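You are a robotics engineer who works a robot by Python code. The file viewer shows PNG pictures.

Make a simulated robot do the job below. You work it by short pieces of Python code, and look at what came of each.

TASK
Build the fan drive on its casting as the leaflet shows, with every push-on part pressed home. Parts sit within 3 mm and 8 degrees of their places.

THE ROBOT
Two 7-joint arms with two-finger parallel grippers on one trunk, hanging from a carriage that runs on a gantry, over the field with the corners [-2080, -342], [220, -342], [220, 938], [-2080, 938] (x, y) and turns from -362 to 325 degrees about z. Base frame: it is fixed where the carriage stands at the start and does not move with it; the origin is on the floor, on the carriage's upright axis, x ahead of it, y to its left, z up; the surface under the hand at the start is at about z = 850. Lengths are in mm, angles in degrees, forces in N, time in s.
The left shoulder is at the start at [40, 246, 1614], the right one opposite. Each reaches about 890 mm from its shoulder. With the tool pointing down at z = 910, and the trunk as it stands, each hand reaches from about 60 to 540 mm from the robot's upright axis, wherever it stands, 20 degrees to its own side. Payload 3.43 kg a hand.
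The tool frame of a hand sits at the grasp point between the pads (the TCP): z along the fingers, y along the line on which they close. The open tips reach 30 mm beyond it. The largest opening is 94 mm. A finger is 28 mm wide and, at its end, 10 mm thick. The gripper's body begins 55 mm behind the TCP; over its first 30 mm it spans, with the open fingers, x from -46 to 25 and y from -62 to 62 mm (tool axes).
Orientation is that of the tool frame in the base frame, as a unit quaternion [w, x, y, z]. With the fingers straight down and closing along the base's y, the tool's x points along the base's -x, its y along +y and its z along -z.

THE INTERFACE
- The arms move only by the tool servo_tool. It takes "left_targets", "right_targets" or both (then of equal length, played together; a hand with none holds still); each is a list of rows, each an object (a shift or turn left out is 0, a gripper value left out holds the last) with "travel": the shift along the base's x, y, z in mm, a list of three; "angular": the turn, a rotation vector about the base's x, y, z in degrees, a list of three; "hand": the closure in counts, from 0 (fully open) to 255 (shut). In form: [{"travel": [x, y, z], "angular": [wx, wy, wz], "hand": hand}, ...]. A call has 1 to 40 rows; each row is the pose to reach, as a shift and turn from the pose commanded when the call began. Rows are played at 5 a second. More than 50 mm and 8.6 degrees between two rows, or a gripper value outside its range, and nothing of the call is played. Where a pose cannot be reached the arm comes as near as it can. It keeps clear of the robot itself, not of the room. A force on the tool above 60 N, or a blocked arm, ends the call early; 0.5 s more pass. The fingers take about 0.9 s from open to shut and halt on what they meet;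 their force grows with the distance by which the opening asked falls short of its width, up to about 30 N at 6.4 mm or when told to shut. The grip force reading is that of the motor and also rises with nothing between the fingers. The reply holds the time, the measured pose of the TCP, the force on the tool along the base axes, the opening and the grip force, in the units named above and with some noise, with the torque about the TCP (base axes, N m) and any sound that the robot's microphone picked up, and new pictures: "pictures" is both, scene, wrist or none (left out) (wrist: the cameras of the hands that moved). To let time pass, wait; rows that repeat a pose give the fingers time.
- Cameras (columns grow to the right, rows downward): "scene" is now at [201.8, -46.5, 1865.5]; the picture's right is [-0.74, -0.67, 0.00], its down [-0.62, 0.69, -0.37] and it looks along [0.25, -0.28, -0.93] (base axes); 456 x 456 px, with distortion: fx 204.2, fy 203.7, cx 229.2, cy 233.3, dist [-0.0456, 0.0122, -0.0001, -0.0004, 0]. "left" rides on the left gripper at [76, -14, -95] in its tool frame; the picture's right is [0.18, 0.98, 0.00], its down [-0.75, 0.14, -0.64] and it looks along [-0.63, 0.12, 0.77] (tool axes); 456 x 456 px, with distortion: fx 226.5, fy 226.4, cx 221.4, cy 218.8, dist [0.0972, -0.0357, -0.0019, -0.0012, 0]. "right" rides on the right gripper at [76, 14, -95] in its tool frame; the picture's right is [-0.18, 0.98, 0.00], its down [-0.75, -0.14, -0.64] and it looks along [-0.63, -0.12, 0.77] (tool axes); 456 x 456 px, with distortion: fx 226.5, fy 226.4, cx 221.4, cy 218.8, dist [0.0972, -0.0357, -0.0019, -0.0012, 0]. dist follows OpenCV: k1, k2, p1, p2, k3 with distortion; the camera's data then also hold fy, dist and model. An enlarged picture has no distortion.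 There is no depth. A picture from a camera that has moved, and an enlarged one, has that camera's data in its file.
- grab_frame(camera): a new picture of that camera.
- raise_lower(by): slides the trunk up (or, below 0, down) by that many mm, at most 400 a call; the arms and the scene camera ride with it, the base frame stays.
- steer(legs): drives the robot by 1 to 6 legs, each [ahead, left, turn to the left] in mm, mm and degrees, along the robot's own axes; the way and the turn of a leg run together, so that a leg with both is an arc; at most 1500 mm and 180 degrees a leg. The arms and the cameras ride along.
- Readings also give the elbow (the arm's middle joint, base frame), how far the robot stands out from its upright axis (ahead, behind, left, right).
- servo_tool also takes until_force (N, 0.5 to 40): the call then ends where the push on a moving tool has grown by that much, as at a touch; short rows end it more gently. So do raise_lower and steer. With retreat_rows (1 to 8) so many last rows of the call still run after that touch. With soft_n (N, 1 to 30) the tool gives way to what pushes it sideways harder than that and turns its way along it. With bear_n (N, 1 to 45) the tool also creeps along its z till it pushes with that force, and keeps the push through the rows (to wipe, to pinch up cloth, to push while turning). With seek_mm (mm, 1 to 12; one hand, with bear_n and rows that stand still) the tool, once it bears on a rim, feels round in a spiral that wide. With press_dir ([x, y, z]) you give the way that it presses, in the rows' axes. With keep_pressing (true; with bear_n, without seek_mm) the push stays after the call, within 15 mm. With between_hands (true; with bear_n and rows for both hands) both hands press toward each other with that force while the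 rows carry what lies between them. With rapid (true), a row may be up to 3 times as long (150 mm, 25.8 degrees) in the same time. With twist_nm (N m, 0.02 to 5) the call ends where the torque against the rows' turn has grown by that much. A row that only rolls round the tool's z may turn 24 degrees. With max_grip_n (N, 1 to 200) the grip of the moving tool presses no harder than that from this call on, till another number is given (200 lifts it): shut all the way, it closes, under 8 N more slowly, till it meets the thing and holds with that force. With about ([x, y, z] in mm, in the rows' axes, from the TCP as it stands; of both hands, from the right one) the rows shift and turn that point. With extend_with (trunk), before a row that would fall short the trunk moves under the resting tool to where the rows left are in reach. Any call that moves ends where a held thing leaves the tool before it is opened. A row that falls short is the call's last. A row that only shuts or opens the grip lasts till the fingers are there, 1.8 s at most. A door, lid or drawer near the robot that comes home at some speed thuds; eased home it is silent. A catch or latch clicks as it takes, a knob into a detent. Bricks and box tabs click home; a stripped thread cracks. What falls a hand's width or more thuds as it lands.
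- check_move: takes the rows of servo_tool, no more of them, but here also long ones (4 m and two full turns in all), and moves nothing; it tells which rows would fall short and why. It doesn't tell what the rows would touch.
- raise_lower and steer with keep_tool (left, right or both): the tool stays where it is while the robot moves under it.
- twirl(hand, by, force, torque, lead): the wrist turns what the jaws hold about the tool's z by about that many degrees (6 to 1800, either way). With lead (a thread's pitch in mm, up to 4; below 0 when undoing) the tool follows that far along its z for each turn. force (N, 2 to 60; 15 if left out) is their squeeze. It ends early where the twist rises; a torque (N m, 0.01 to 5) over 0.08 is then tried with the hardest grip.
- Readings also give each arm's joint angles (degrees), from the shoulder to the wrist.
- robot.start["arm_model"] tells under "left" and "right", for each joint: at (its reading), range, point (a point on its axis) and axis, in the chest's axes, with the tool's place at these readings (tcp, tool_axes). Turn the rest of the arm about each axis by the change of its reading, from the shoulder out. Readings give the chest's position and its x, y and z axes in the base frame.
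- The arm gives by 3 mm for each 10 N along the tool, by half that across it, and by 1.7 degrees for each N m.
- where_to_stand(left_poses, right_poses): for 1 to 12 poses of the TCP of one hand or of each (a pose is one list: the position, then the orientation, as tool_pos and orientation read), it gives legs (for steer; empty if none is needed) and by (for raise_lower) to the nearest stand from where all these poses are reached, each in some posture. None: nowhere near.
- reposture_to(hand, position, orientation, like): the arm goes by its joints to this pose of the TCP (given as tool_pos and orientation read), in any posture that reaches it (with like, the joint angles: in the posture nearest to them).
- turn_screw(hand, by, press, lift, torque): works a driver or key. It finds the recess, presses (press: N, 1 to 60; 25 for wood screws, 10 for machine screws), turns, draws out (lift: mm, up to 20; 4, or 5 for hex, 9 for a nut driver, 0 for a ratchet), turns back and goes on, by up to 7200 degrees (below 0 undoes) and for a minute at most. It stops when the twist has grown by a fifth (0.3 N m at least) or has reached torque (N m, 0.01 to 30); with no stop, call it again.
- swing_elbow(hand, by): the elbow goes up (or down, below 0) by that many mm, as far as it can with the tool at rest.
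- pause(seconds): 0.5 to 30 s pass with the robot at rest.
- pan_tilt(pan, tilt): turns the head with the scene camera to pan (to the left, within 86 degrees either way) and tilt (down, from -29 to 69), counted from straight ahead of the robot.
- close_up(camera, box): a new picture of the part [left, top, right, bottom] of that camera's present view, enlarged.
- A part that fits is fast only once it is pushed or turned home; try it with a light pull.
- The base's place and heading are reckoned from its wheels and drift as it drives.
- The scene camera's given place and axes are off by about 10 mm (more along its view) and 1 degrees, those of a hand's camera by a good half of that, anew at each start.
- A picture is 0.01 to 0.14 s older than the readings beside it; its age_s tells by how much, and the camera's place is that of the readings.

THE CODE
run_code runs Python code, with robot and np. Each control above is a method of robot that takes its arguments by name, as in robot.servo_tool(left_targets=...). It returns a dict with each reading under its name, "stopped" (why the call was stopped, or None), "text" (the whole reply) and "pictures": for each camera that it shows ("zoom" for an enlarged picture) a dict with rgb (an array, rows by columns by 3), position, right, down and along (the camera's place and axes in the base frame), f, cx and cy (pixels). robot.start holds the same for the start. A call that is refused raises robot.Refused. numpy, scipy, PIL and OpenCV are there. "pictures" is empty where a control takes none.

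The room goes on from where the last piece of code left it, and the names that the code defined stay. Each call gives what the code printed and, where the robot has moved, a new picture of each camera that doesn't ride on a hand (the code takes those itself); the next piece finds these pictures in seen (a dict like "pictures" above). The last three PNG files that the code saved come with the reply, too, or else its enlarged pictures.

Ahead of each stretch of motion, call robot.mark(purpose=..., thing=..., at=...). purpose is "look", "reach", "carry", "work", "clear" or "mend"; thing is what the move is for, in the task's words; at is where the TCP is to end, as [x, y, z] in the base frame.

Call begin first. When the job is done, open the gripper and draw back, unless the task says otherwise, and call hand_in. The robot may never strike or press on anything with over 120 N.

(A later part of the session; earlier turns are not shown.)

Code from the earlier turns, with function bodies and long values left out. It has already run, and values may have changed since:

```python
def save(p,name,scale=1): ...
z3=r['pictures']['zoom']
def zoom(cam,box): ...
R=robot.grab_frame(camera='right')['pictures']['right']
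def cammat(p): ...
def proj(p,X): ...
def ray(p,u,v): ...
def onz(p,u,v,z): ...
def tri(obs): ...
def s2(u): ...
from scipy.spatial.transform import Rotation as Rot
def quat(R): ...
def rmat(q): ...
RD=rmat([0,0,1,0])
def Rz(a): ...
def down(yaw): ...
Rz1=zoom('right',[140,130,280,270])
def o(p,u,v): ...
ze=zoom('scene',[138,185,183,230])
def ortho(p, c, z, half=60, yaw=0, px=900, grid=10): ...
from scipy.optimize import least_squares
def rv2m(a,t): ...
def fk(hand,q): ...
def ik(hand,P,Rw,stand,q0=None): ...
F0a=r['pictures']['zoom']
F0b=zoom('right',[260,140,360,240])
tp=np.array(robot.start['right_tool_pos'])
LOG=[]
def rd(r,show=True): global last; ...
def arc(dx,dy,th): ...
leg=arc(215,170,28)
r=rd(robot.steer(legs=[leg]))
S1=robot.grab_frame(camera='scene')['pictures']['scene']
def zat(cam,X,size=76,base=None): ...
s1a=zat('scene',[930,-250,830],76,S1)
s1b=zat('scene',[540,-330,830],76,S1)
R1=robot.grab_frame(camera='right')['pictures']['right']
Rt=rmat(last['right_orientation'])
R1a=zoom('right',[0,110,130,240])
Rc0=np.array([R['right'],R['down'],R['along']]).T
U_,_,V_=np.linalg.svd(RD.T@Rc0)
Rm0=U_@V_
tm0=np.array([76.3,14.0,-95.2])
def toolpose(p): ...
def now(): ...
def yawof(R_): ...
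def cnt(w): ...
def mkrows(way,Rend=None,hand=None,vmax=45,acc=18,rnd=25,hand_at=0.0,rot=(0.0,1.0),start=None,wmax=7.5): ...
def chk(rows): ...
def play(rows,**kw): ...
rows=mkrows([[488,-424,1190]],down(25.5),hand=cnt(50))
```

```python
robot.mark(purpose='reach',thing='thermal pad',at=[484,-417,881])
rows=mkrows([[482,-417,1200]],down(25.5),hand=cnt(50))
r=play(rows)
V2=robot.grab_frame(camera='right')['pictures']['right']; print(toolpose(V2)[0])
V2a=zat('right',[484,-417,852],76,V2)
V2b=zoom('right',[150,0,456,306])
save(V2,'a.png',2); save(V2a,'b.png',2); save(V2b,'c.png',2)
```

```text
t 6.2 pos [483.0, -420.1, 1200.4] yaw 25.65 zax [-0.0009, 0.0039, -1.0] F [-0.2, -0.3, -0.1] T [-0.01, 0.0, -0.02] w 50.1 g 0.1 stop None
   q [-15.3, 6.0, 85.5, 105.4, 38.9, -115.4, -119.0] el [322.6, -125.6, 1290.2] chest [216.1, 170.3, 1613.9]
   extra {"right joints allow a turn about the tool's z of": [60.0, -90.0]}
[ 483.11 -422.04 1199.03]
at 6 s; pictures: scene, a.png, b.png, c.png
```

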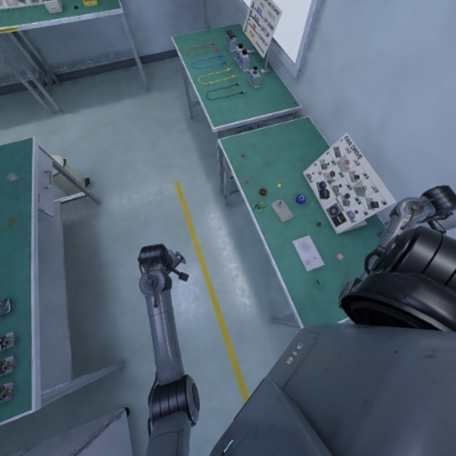

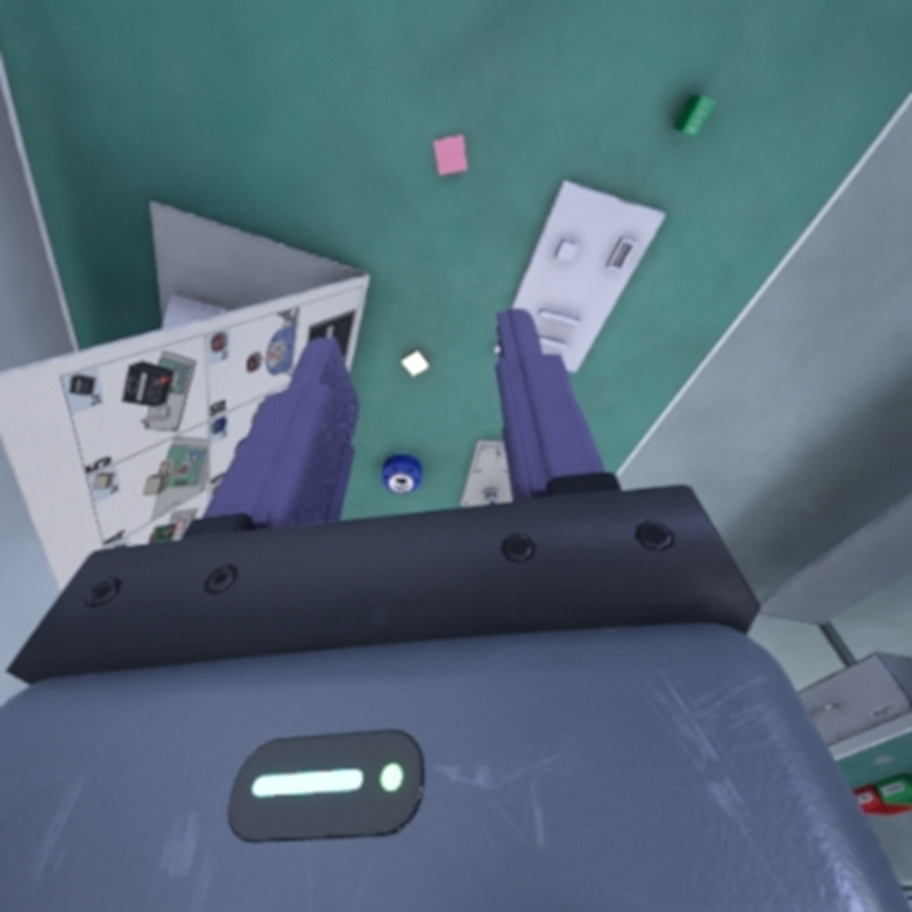

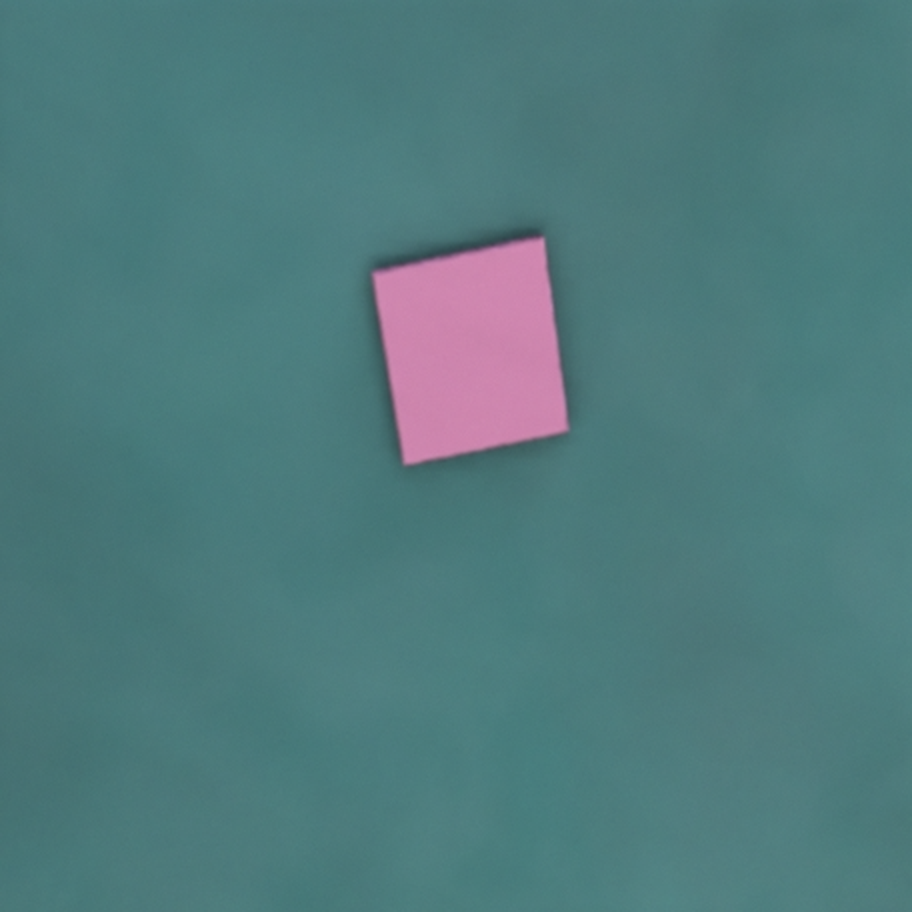

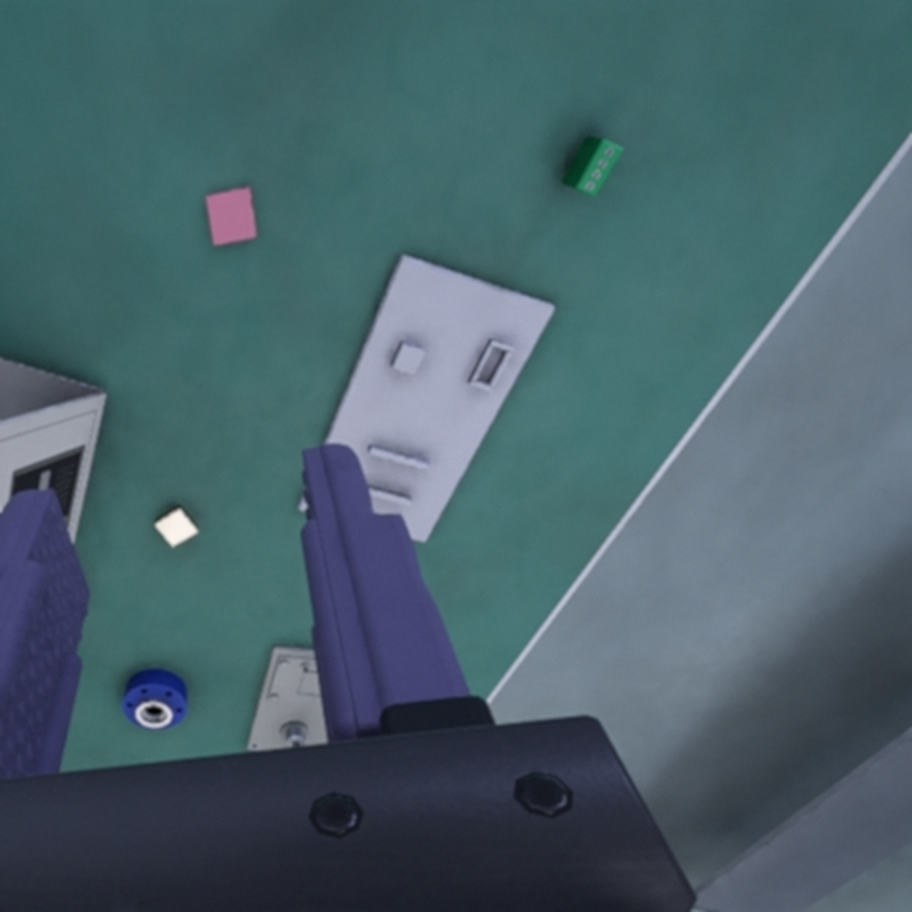

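```python
V2c=zoom('right',[250,80,350,190]); V2d=zoom('right',[170,125,246,201]); V2e=zoom('right',[310,20,386,96]); V2f=zoom('right',[185,195,261,271]); V2g=zoom('right',[150,140,280,270])
print(toolpose(V2g)[0])
r=rd(robot.raise_lower(by=-255))
V3=robot.grab_frame(camera='right')['pictures']['right']; print(toolpose(V3)[0])
V3a=zat('right',[484,-417,852],90,V3)
save(V3,'a.png',2); save(V3a,'b.png',2); save(V2d,'c.png',2)
```

```text
[ 483.11 -422.04 1199.03]
t 9.8 pos [484.6, -419.7, 945.8] yaw 25.65 zax [-0.0009, 0.0039, -1.0] F [-1.2, -0.4, -0.5] T [-0.02, -0.02, 0.01] w 50.1 g 0.1 stop None
   q [-14.7, 5.9, 86.2, 105.8, 37.1, -115.3, -118.0] el [323.7, -125.5, 1036.3] chest [217.4, 169.4, 1358.2]
[ 482.52 -419.29  946.27]
at 10 s; pictures: scene, a.png, b.png, c.png
```

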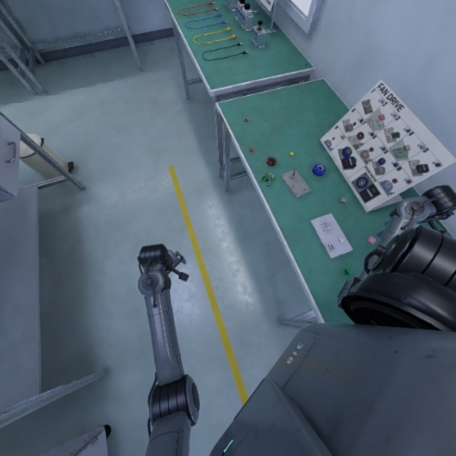

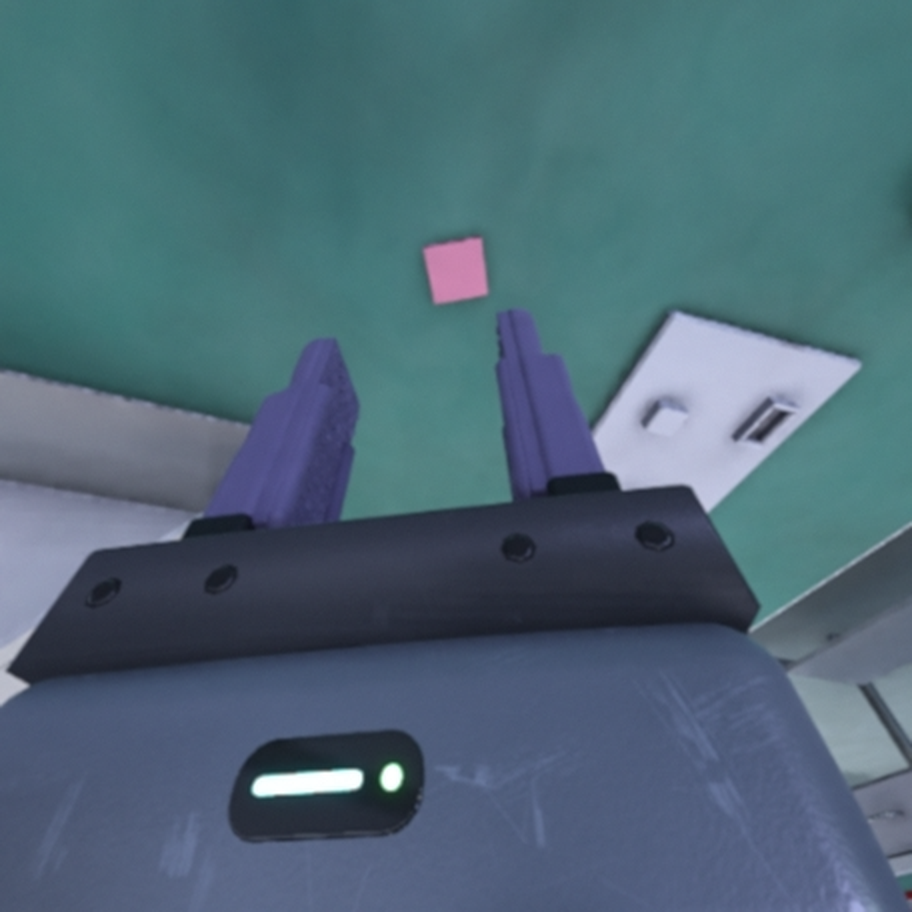

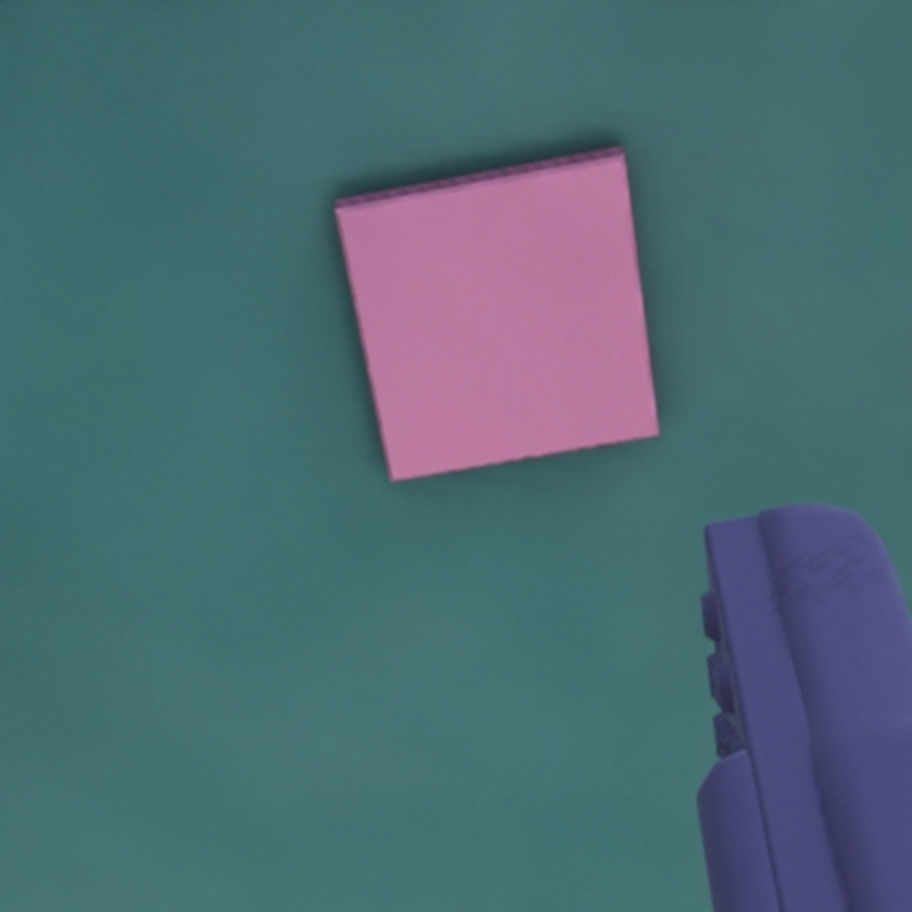

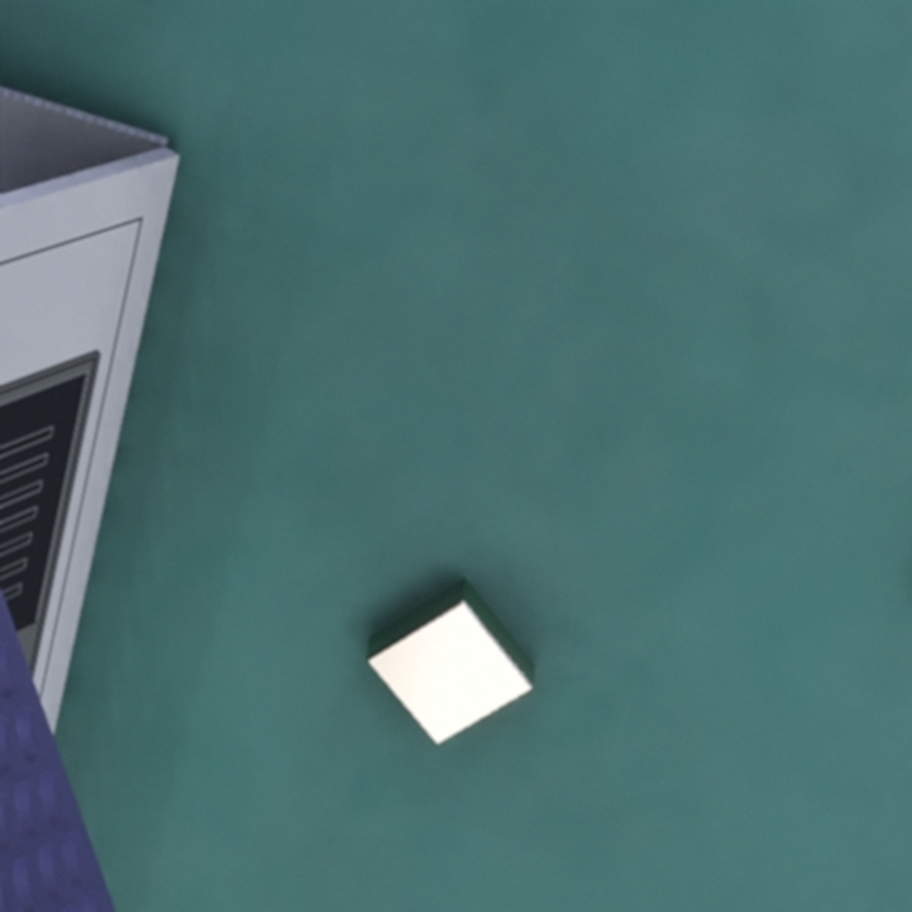

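```python
V3_=robot.grab_frame(camera='right')['pictures']['right']; print(toolpose(V3_)[0],toolpose(V3_)[1][:,2]*1000,yawof(toolpose(V3_)[1]))
print(toolpose(V3a)[0]); print(toolpose(V2)[1][:,2]*1000,yawof(toolpose(V2)[1]))
for l in [robot.start]+LOG:
    p,Rq,_=fk('right',l['right_joint angles']); A=np.array(l['chest axes']).T
    print(A@p+l['chest position'],l['right_tool_pos'],l['chest position'],l['robot x, y, heading'],l['left_tool_pos'],l['chest axes'])
S3=robot.grab_frame(camera='scene')['pictures']['scene']; print(S3['position'],S1['position'])
V3b=zoom('right',[290,140,440,290]); V3c=zoom('right',[150,140,280,270])
save(V3b,'a.png',2); save(V2c,'b.png',2); save(V3c,'c.png',2)
```

```text
[ 482.52 -419.29  946.27] [  -4.36   -0.31 -999.99] 25.67692741562669
[ 482.52 -419.29  946.27]
[   -2.28     0.12 -1000.  ] 25.684022243863943
[ 291.07 -261.57 1149.34] [291.2, -262.7, 1149.6] [0.1, 0.9, 1613.9] [-1.4, 1.1, -0.1] [462.4, -17.4, 1094.7] [[1.0, 0.0, 0.0], [0.0, 1.0, 0.0], [0.0, 0.0, 1.0]]
[ 595.87   75.24 1149.42] [596.3, 75.3, 1149.4] [215.7, 170.1, 1614.0] [215.6, 168.1, 28.3] [631.4, 372.4, 1094.1] [[0.8826, 0.47, 0.0], [-0.47, 0.8826, 0.0001], [0.0, -0.0001, 1.0]]
[ 483.23 -420.03 1200.53] [483.0, -420.1, 1200.4] [216.1, 170.3, 1613.9] [216.0, 168.5, 28.4] [631.8, 372.8, 1094.0] [[0.8825, 0.4704, 0.0], [-0.4704, 0.8825, 0.0], [0.0, 0.0, 1.0]]
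[ 485.1  -421.14  946.7 ] [484.6, -419.7, 945.8] [217.4, 169.4, 1358.2] [216.0, 168.5, 28.4] [634.1, 371.9, 840.5] [[0.8825, 0.4704, 0.0001], [-0.4704, 0.8825, 0.0], [-0.0001, 0.0, 1.0]]
[ 416.3  223.7 1609.9] [ 415.8  223.3 1865.5]
at 10 s; pictures: a.png, b.png, c.png
```

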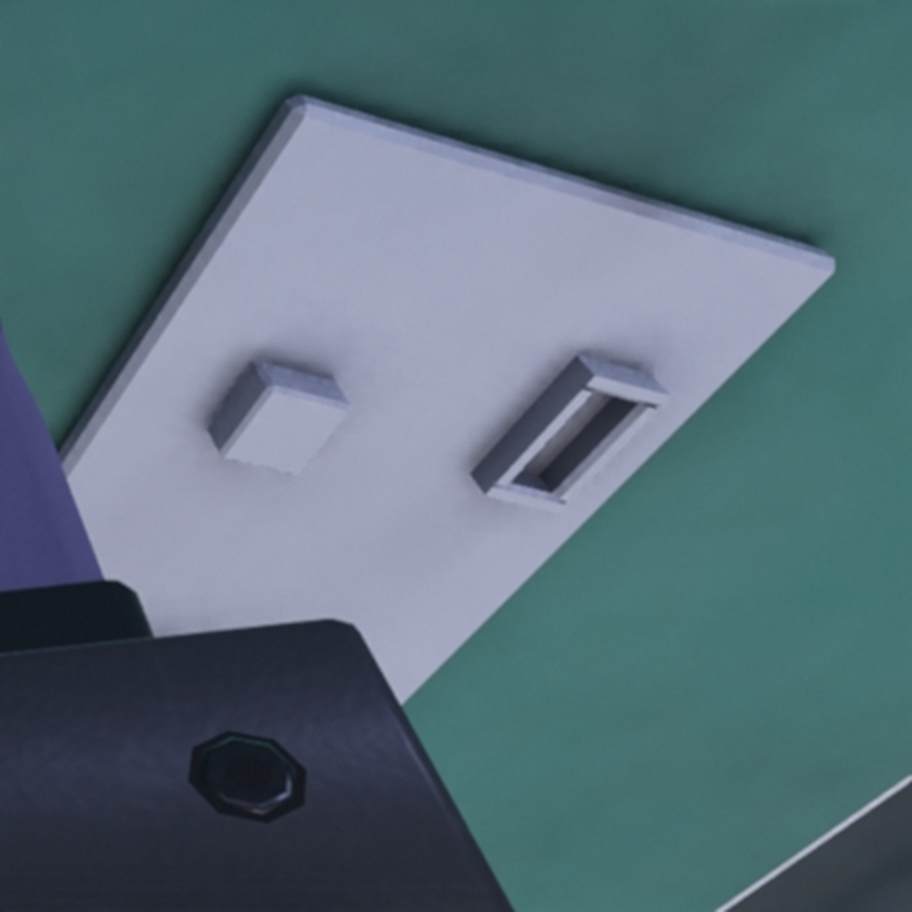

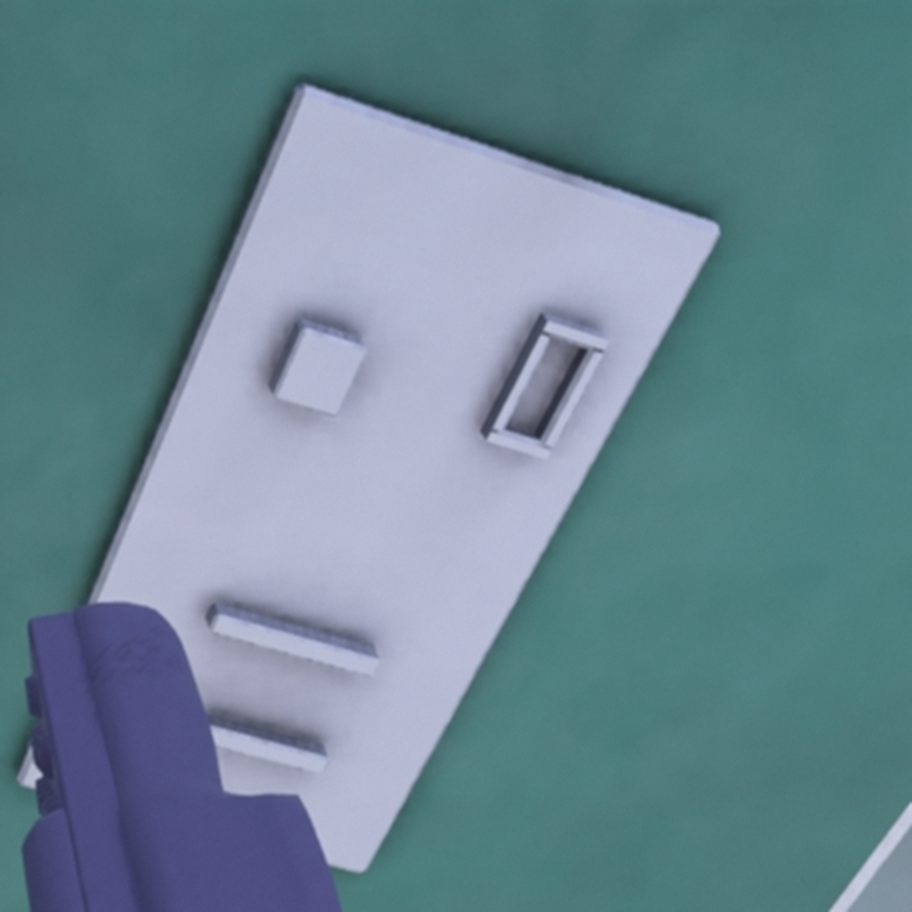

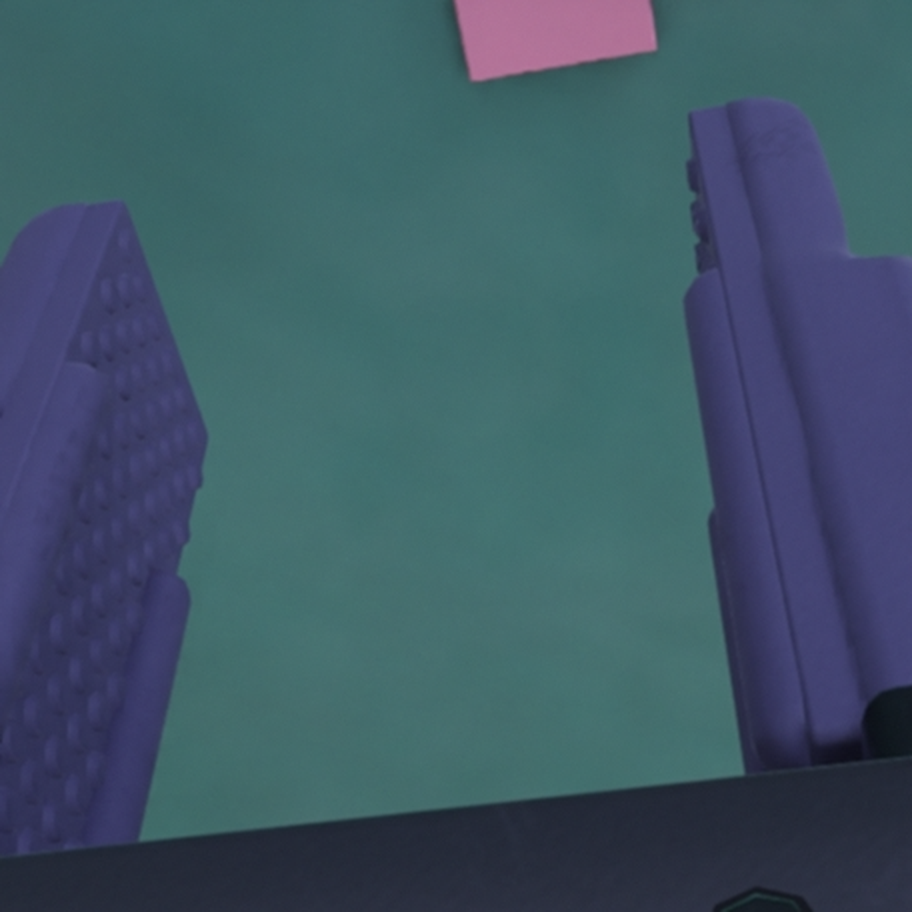

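```python
OBS={}  # name -> list of (pic,u,v) in 2x coordinates
def add(name,p,u,v,sc=2): OBS.setdefault(name,[]).append((p,(u+.5)/sc-.5,(v+.5)/sc-.5))
for n,a,b,c in zip(['pad1','pad2','pad3','pad4'],[(373,272),(544,237),(569,430),(404,465)],[(335,210),(624,155),(659,434),(392,482)],[(108,438),(161,402),(213,451),(161,486)]):
    add(n,V2a,*a); add(n,V3a,*b); add(n,Rz1,*c)
for n,a,b,c in [('tA',(306,94),(306,108),(451,387)),('tB',(719,234),(833,270),(763,341)),('blk1',(303,330),(271,385),(530,493)),('blk2',(367,350),(349,407),(577,488)),('blk3',(276,396),(222,458),(535,532)),('fr1',(607,344),(669,394),(727,427)),('fr2',(486,441),(487,495),(688,499))]:
    add(n,V2c,*a); add(n,V3b,*b); add(n,Rz1,*c)
add('tC',V2c,364,872); add('tC',Rz1,793,716)
FOBS=[(F0a,576,125,93.9,1,-1),(F0a,716,422,93.9,-1,-1),(F0b,238,91,93.9,1,1),(F0b,232,447,93.9,-1,1),(V3c,123,201,50.1,1,-1),(V3c,209,437,50.1,-1,-1),(V3c,689,112,50.1,1,1)]
FOBS=[(p,s2(u),s2(v),w,sx,sy) for p,u,v,w,sx,sy in FOBS]
MNT=dict(dr=np.zeros(3),dt=np.zeros(3))
def key(p): return tuple(np.round(p['position'],1))
def fix(p,m=None,dv=None):
    m=m or MNT; pt,Rt=toolpose(p)
    if dv is not None: pt=pt+dv[:3]; Rt=Rot.from_rotvec(np.radians(dv[3:])).as_matrix()@Rt
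    Rc=Rt@Rot.from_rotvec(np.radians(m['dr'])).as_matrix()@Rm0
    q=dict(p); q['position']=pt+Rt@(tm0+m['dt']); q['right'],q['down'],q['along']=Rc.T; return q
def intool(p,m=None):
    m=m or MNT; Rc=Rot.from_rotvec(np.radians(m['dr'])).as_matrix()@Rm0
    q=dict(p); q['position']=tm0+m['dt']; q['right'],q['down'],q['along']=Rc.T; return q
VSIG={key(R):(3,.4)}
def bundle(names=None,sig=(.4,.04),verbose=True):
    names=[n for n in (names or OBS) if len({key(x[0]) for x in OBS[n]})>1]
    views=sorted({key(x[0]) for n in names for x in OBS[n]})
    X0=np.array([tri([(fix(p),u,v) for p,u,v in OBS[n]])[0] for n in names])
    pics={}
    for i,n in enumerate(names):
        for p,u,v in OBS[n]: pics.setdefault(id(p),[p,[],[]]); pics[id(p)][1].append(i); pics[id(p)][2].append((u,v))
    nv=len(views)
    def f(x):
        m=dict(dr=x[:3],dt=x[3:6]); a,g,zt=x[6:9]; DV=x[9:9+6*nv].reshape(-1,6); X=x[9+6*nv:].reshape(-1,3)
        res=[]
        for p,idx,uv in pics.values():
            res.append((proj(fix(p,m,DV[views.index(key(p))]),X[idx])-np.array(uv)).ravel()/0.7)
        for p,u,v,w,sx,sy in FOBS: res.append((proj(intool(p,m),[sx*a,sy*(w/2+g),zt])-[u,v])/1.0)
        for k,dv in zip(views,DV):
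            s=VSIG.get(k,sig); res.append(np.r_[dv[:3]/s[0],dv[3:]/s[1]])
        res.append(np.r_[x[:3]/.8,x[3:6]/6,(a-14)/1,g/1.5,(zt-30)/.3])
        return np.concatenate(res)
    s=least_squares(f,np.r_[MNT['dr'],MNT['dt'],14,0,30,np.zeros(6*nv),X0.ravel()],loss='soft_l1',f_scale=2,x_scale='jac',max_nfev=30)
    x=s.x; C=np.linalg.pinv(s.jac.T@s.jac); sd=np.sqrt(np.diag(C))
    if verbose:
        print('dr',x[:3],sd[:3],'dt',x[3:6],sd[3:6],'a,g,z',x[6:9],'rms',np.sqrt(np.mean(s.fun**2)))
        for k,dv in zip(views,x[9:9+6*nv].reshape(-1,6)): print('  view',np.array(k),dv)
    return dict(dr=x[:3],dt=x[3:6]),dict(zip(names,x[9+6*nv:].reshape(-1,3))),s
m,PTS,s=bundle()
for n in PTS: print(n,PTS[n])
print(np.round(s.fun,1))
```

```text
dr [-0.14 -0.55 -1.29] [0.14 0.14 0.13] dt [ 1.09  4.73 -6.27] [0.59 0.46 0.88] a,g,z [13.68  0.63 30.01] rms 0.6699405986326536
  view [ 214.9 -248.9 1245.2] [-0.82 -0.45  0.63 -0.26  0.05 -0.14]
  view [ 408.1 -439.7 1041.8] [ 0.15 -0.21  0.   -0.    0.   -0.01]
  view [ 408.5 -442.5 1294.4] [-0.13  0.21 -0.01  0.01  0.    0.01]
pad1 [ 467.17 -425.19  854.5 ]
pad2 [ 456.73 -403.87  853.84]
pad3 [ 477.83 -393.25  854.01]
pad4 [ 488.55 -414.45  854.07]
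tA [ 464.04 -310.61  856.47]
tB [ 464.22 -213.04  856.35]
blk1 [ 505.41 -292.39  863.58]
blk2 [ 505.68 -277.1   863.45]
blk3 [ 519.74 -293.06  865.78]
fr1 [ 489.47 -226.81  862.74]
fr2 [ 516.02 -241.81  863.31]
tC [ 630.25 -212.61  857.11]
[-0.1  0.4 -0.2  0.1  0.1  0.1  0.7 -0.2  0.1 -0.3  0.1 -0.1 -0.  -0.1
 -0.4  0.2 -0.1  0.5 -0.1 -0.  -0.2 -0.   0.1 -0.4  0.4 -1.5 -0.   0.1
  0.3  1.  -0.2  0.5  0.4  0.5 -0.1 -0.7 -0.2  0.1 -0.3 -0.3 -0.7 -1.3
 -0.4  0.7  0.6 -0.3 -0.2  0.6 -1.1  0.3  0.8 -0.9  0.6 -0.1  0.1  0.2
  0.1  1.6  0.3 -0.5 -0.4 -0.2  0.3 -0.7  0.7 -0.5 -0.6  1.1 -0.4  0.1
 -0.2 -0.9 -0.4  2.1 -0.3  1.1 -0.1 -3.7  0.9 -0.7 -0.1  1.1  0.5  0.1
 -0.3 -0.2  0.2 -0.6  0.1 -0.3  0.4 -0.5  0.  -0.1  0.  -0.3 -0.3  0.5
 -0.   0.3  0.1  0.3 -0.2 -0.7 -1.6  0.2  0.8 -1.  -0.3  0.4  0. ]
at 10 s; pictures: none, as the robot has not moved
```

```python
MNT=m
def look(show=True):
    global V,TP,TR
    V=robot.grab_frame(camera='right')['pictures']['right']; TP,TR=toolpose(V)
    if show: print('   cam-tool',TP,'yaw %.2f'%yawof(TR),'tilt(deg)',np.degrees(TR[:2,2]))
    return V
def zr(X,size=90): return zat('right',X,size,fix(V))
r=play(mkrows([[472.6,-409.2,890]],down(26.6),hand=cnt(36),acc=12))
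V4=look()
V4a=zr([472.6,-409.2,854],100); save(V4a,'a.png',2)
```

```text
t 11.2 pos [473.9, -410.6, 889.1] yaw 26.24 zax [0.0043, -0.001, -1.0] F [-0.3, 0.5, -0.2] T [-0.01, 0.01, -0.02] w 36.3 g 0.1 stop None
   q [-9.1, 2.0, 89.1, 101.1, 36.9, -105.7, -123.0] el [340.1, -89.9, 1024.8] chest [217.3, 169.3, 1358.3]
   extra {"right joints allow a turn about the tool's z of": [80.0, -110.0]}
   cam-tool [ 472.77 -411.95  888.01] yaw 26.12 tilt(deg) [ 0.36 -0.16]
at 11 s; pictures: scene, a.png
```

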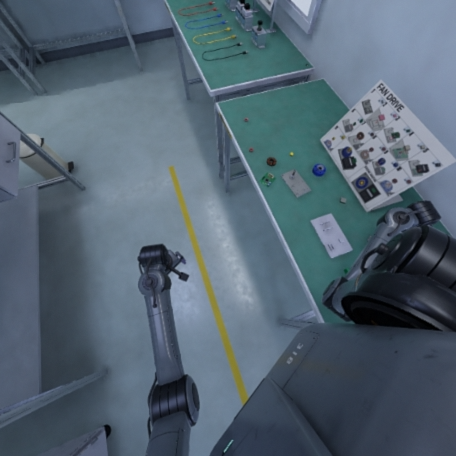

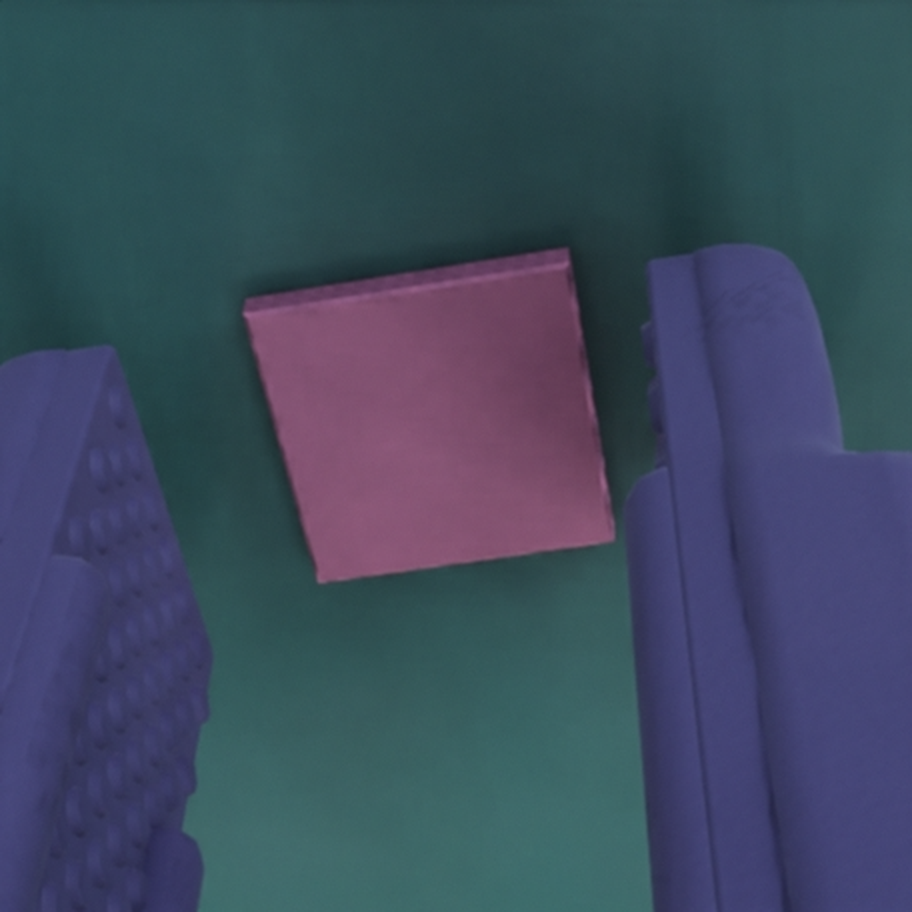

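```python
uv=[(245,315),(570,265),(615,539),(319,583)]
for n,a in zip(['pad1','pad2','pad3','pad4'],uv): add(n,V4a,*a); print(onz(*o(fix(V4a),*a),854),PTS[n])
FOBS+=[(V4a,s2(110),s2(346),36.3,1,-1),(V4a,s2(213),s2(658),36.3,-1,-1),(V4a,s2(648),s2(260),36.3,1,1)]
m,PTS2,s=bundle(sig=(1,.15))
for n in PTS2: print(n,PTS2[n])
look()
```

```text
[ 466.19 -426.59  854.  ] [ 467.17 -425.19  854.5 ]
[ 455.88 -405.63  854.  ] [ 456.73 -403.87  853.84]
[ 476.47 -395.32  854.  ] [ 477.83 -393.25  854.01]
[ 487.03 -416.21  854.  ] [ 488.55 -414.45  854.07]
dr [ 0.31 -0.5  -1.06] [0.21 0.26 0.13] dt [ 1.    6.18 -6.35] [0.68 0.62 0.68] a,g,z [13.71  0.73 30.01] rms 0.6236695116772636
  view [ 214.9 -248.9 1245.2] [-0.84  0.7  -0.2  -0.01  0.03 -0.08]
  view [ 397.5 -432.7  982.8] [ 0.15  0.24  0.78  0.   -0.02  0.05]
  view [ 408.1 -439.7 1041.8] [ 0.33 -1.05 -0.82 -0.05  0.04 -0.08]
  view [ 408.5 -442.5 1294.4] [-0.39  0.64  0.06  0.11  0.02  0.03]
pad1 [ 467.96 -426.28  851.78]
pad2 [ 457.39 -404.8   851.65]
pad3 [ 478.8  -394.17  851.26]
pad4 [ 489.54 -415.62  851.48]
tA [ 465.12 -311.06  853.72]
tB [ 465.76 -212.91  852.84]
blk1 [ 506.82 -292.83  860.76]
blk2 [ 507.16 -277.46  860.51]
blk3 [ 521.24 -293.55  862.99]
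fr1 [ 491.09 -226.82  859.41]
fr2 [ 517.73 -241.99  860.11]
tC [ 632.83 -212.93  853.7 ]
   cam-tool [ 472.77 -411.95  888.01] yaw 26.12 tilt(deg) [ 0.36 -0.16]
at 11 s; pictures: none, as the robot has not moved
```

```python
MNT=m
def row(t=(0,0,0),a=(0,0,0),h=None):
    d={'travel':[float(x) for x in t],'angular':[float(x) for x in a]}
    if h is not None: d['hand']=float(h)
    return d
ang=[0.05,0.26,0.45]
print(Rot.from_rotvec(np.radians(ang)).as_matrix()@rmat(last['right_orientation'])[:,2]*1000)
rows=[row((-0.8,1.2,-2),ang)]+[row((-0.8,1.2,-2-1.0*i),ang) for i in range(1,12)]
r=play(rows,until_force=2.5); look()
V5a=zr([472.6,-409.2,853],100); save(V5a,'a.png',2)
```

```text
[   -0.18    -0.15 -1000.  ]
t 13.8 pos [471.9, -407.1, 879.8] yaw 26.82 zax [0.0019, 0.0005, -1.0] F [0.7, 0.5, 0.3] T [0.03, 0.01, 0.0] w 36.3 g 0.0 stop stopped in row 11 (right hand): the force on the tool changed by as much as was asked; the commanded pose now lies on the row's line, as far along as the tool got
   q [-8.5, 1.3, 89.6, 100.5, 36.3, -104.5, -123.9] el [341.0, -84.9, 1025.3] chest [217.3, 169.4, 1358.3]
   extra {"right joints allow a turn about the tool's z of": [80.0, -120.0], 'stopped in row 11 (right hand)': "the force on the tool changed by as much as was asked; the commanded pose now lies on the row's line, as far along as the tool got"}
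   cam-tool [ 471.02 -408.14  879.31] yaw 26.89 tilt(deg) [-0.04 -0.1 ]
at 14 s; pictures: scene, a.png
```

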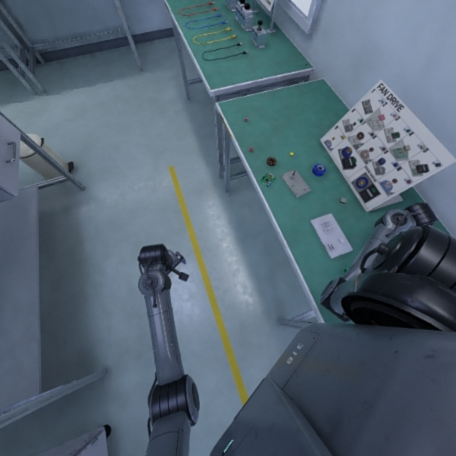

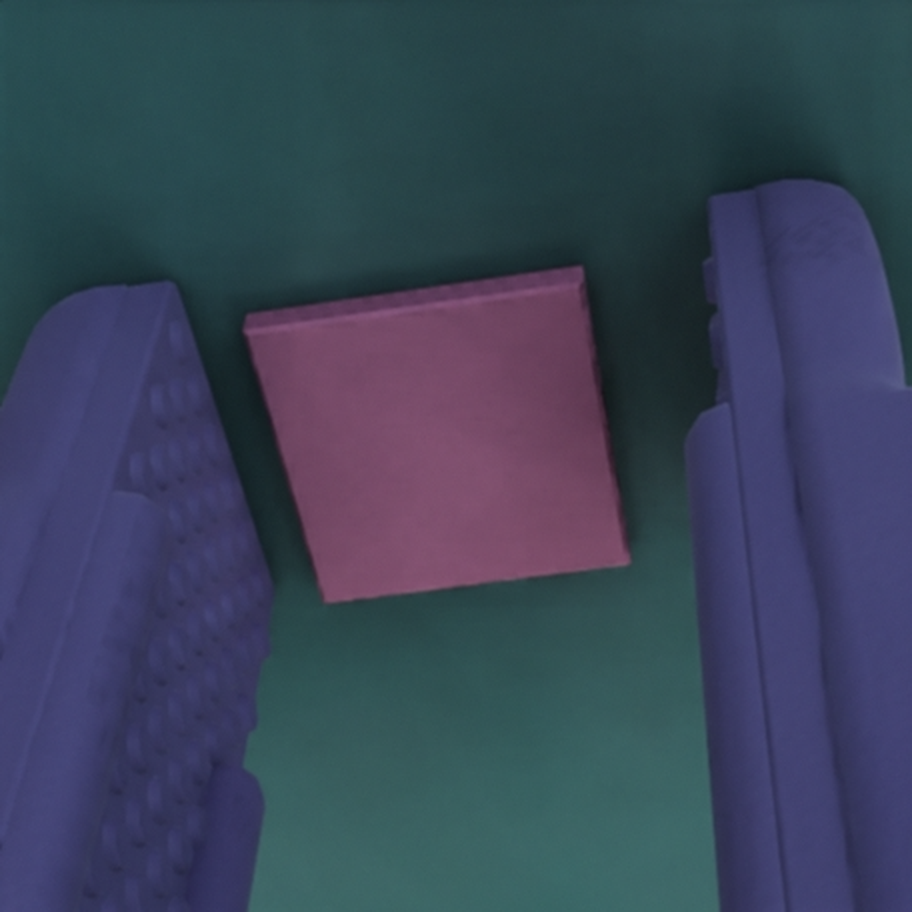

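```python
uv=[(246,334),(583,283),(630,563),(326,603)]
for n,a in zip(['pad1','pad2','pad3','pad4'],uv): add(n,V5a,*a); print(onz(*o(fix(V5a),*a),852.3), onz(*o(intool(V5a),*a),27.3))
r=play([row(h=255)],max_grip_n=12); look()
V6a=zr(TP-[0,0,28],100); save(V6a,'a.png',2)
```

```text
[ 468.1  -425.46  852.3 ] [ 10.27 -14.17  27.3 ]
[ 457.36 -404.31  852.3 ] [10.27  9.6  27.3 ]
[ 478.47 -393.89  852.3 ] [-13.36   9.34  27.3 ]
[ 489.03 -414.93  852.3 ] [-13.24 -14.25  27.3 ]
t 15.9 pos [471.6, -407.9, 880.2] yaw 26.82 zax [0.0019, 0.0005, -1.0] F [0.3, -0.6, 0.4] T [-0.02, -0.04, -0.01] w 23.4 g 10.3 stop None
   q [-8.5, 1.2, 89.4, 100.7, 36.4, -104.5, -123.8] el [341.2, -87.5, 1022.7] chest [217.3, 169.4, 1358.3]
   extra {'left_mean force': [0.0, 0.11, 0.17], 'right_mean force': [0.06, -0.13, 0.21], "right joints allow a turn about the tool's z of": [80.0, -120.0]}
   cam-tool [ 469.61 -408.52  880.06] yaw 26.90 tilt(deg) [ 0.02 -0.16]
at 16 s; pictures: scene, a.png
```

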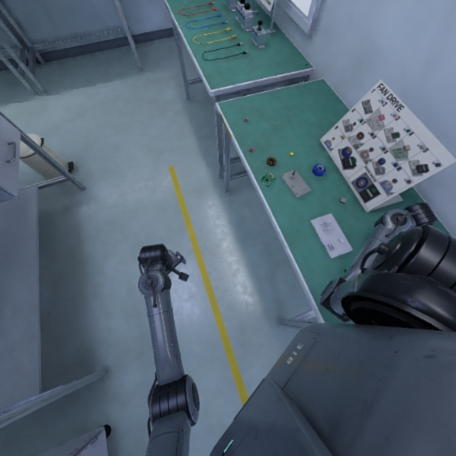

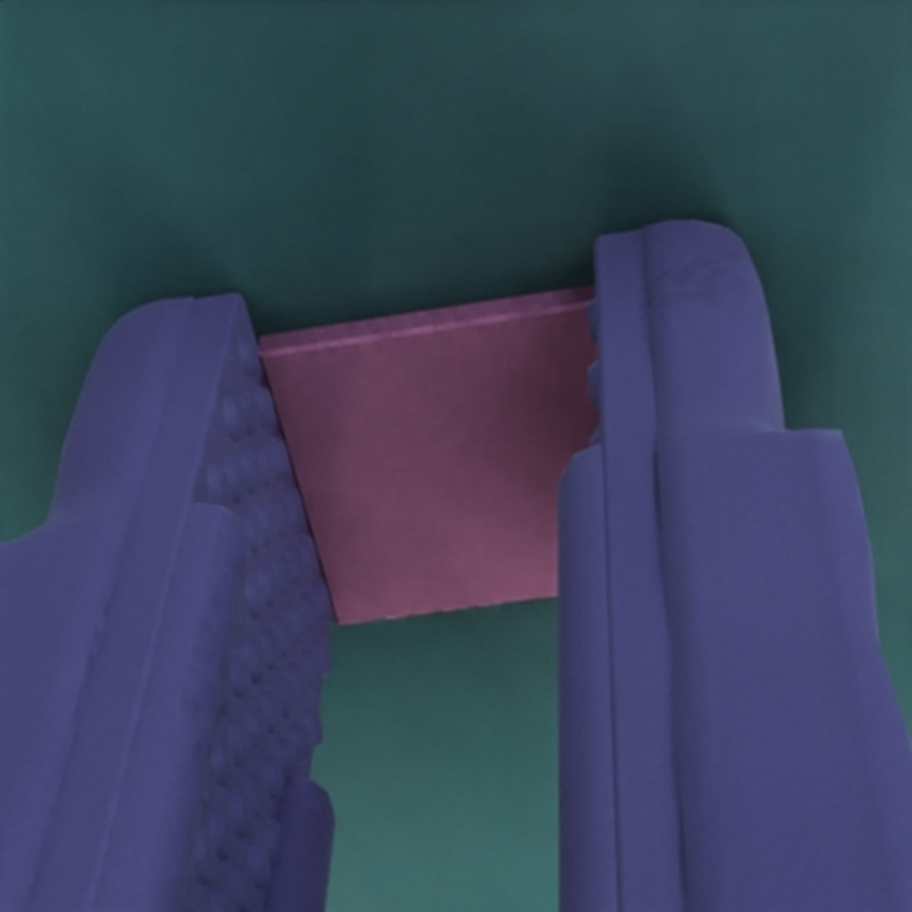

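```python
POSE={}
def reg(p,l): POSE[key(p)]=(np.array(l['right_tool_pos'],float),rmat(l['right_orientation']))
for p,l in zip([R,R1,V2,V3,V4,V5a,V6a],[robot.start]+LOG): reg(p,l)
camtool=toolpose
def toolpose(p): return POSE.get(key(p)) or camtool(p)
def now(): return np.array(last['right_tool_pos'],float),rmat(last['right_orientation'])
def look(show=True):
    global V,TP,TR
    V=robot.grab_frame(camera='right')['pictures']['right']; reg(V,last); TP,TR=now()
    if show: print('   cam-reading',camtool(V)[0]-TP)
    return V
m,PTS,s=bundle(sig=(.4,.05)); MNT=m
print(PTS['pad1'],PTS['pad3'])
print(onz(fix(R1a),27,115,859), onz(fix(V2b),s2(313),s2(680),859))
robot.mark(purpose='carry',thing='thermal pad',at=[792,-239,890])
rows=mkrows([[472,-408,945],[780,-285,945]],down(7.3),rnd=45,rot=(.15,1)); chk(rows)
```

```text
dr [ 0.44 -0.57 -1.02] [0.1  0.12 0.11] dt [ 1.14  6.57 -6.21] [0.41 0.34 0.61] a,g,z [13.72  0.74 30.02] rms 0.6254964859892771
  view [ 214.9 -248.9 1245.2] [-0.52  2.19  0.52  0.22 -0.1  -0.12]
  view [ 396.7 -430.   974.6] [-0.06 -0.49  0.16 -0.   -0.    0.  ]
  view [ 397.5 -432.7  982.8] [ 0.49  0.13  0.12  0.   -0.01  0.  ]
  view [ 408.1 -439.7 1041.8] [-0.47  0.33 -0.37  0.    0.02 -0.03]
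  view [ 408.5 -442.5 1294.4] [ 0.05 -0.06  0.05 -0.   -0.01  0.02]
[ 469.84 -424.9   851.33] [ 480.77 -392.7   850.82]
[ 789.74 -240.68  859.  ] [ 786.28 -242.62  859.  ]
11 rows: every row is in reach
at 16 s; pictures: scene
```

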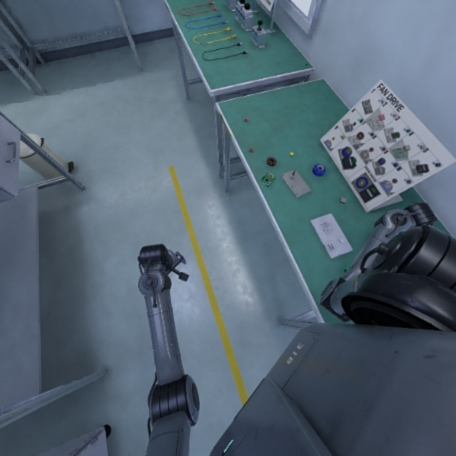

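```python
r=play(rows); V7=look()
V7a=zr([822,-240,862],170); V7b=zr([790,-240,859],110); V7c=zr(TP-[0,0,28],100)
save(V7,'a.png',2); save(V7a,'b.png',2); save(V7b,'c.png',2)
```

```text
t 18.6 pos [780.9, -289.9, 944.0] yaw 7.57 zax [-0.0021, 0.0019, -1.0] F [0.2, -0.4, -0.4] T [-0.03, 0.01, 0.03] w 23.4 g 9.7 stop None
   q [3.8, 22.3, 45.7, 87.8, 37.3, -111.0, -63.7] el [474.3, -141.3, 1055.4] chest [217.2, 169.4, 1358.3]
   extra {"right joints allow a turn about the tool's z of": [10.0, -170.0]}
   cam-reading [-0.87  1.91  0.88]
at 19 s; pictures: scene, a.png, b.png, c.png
```

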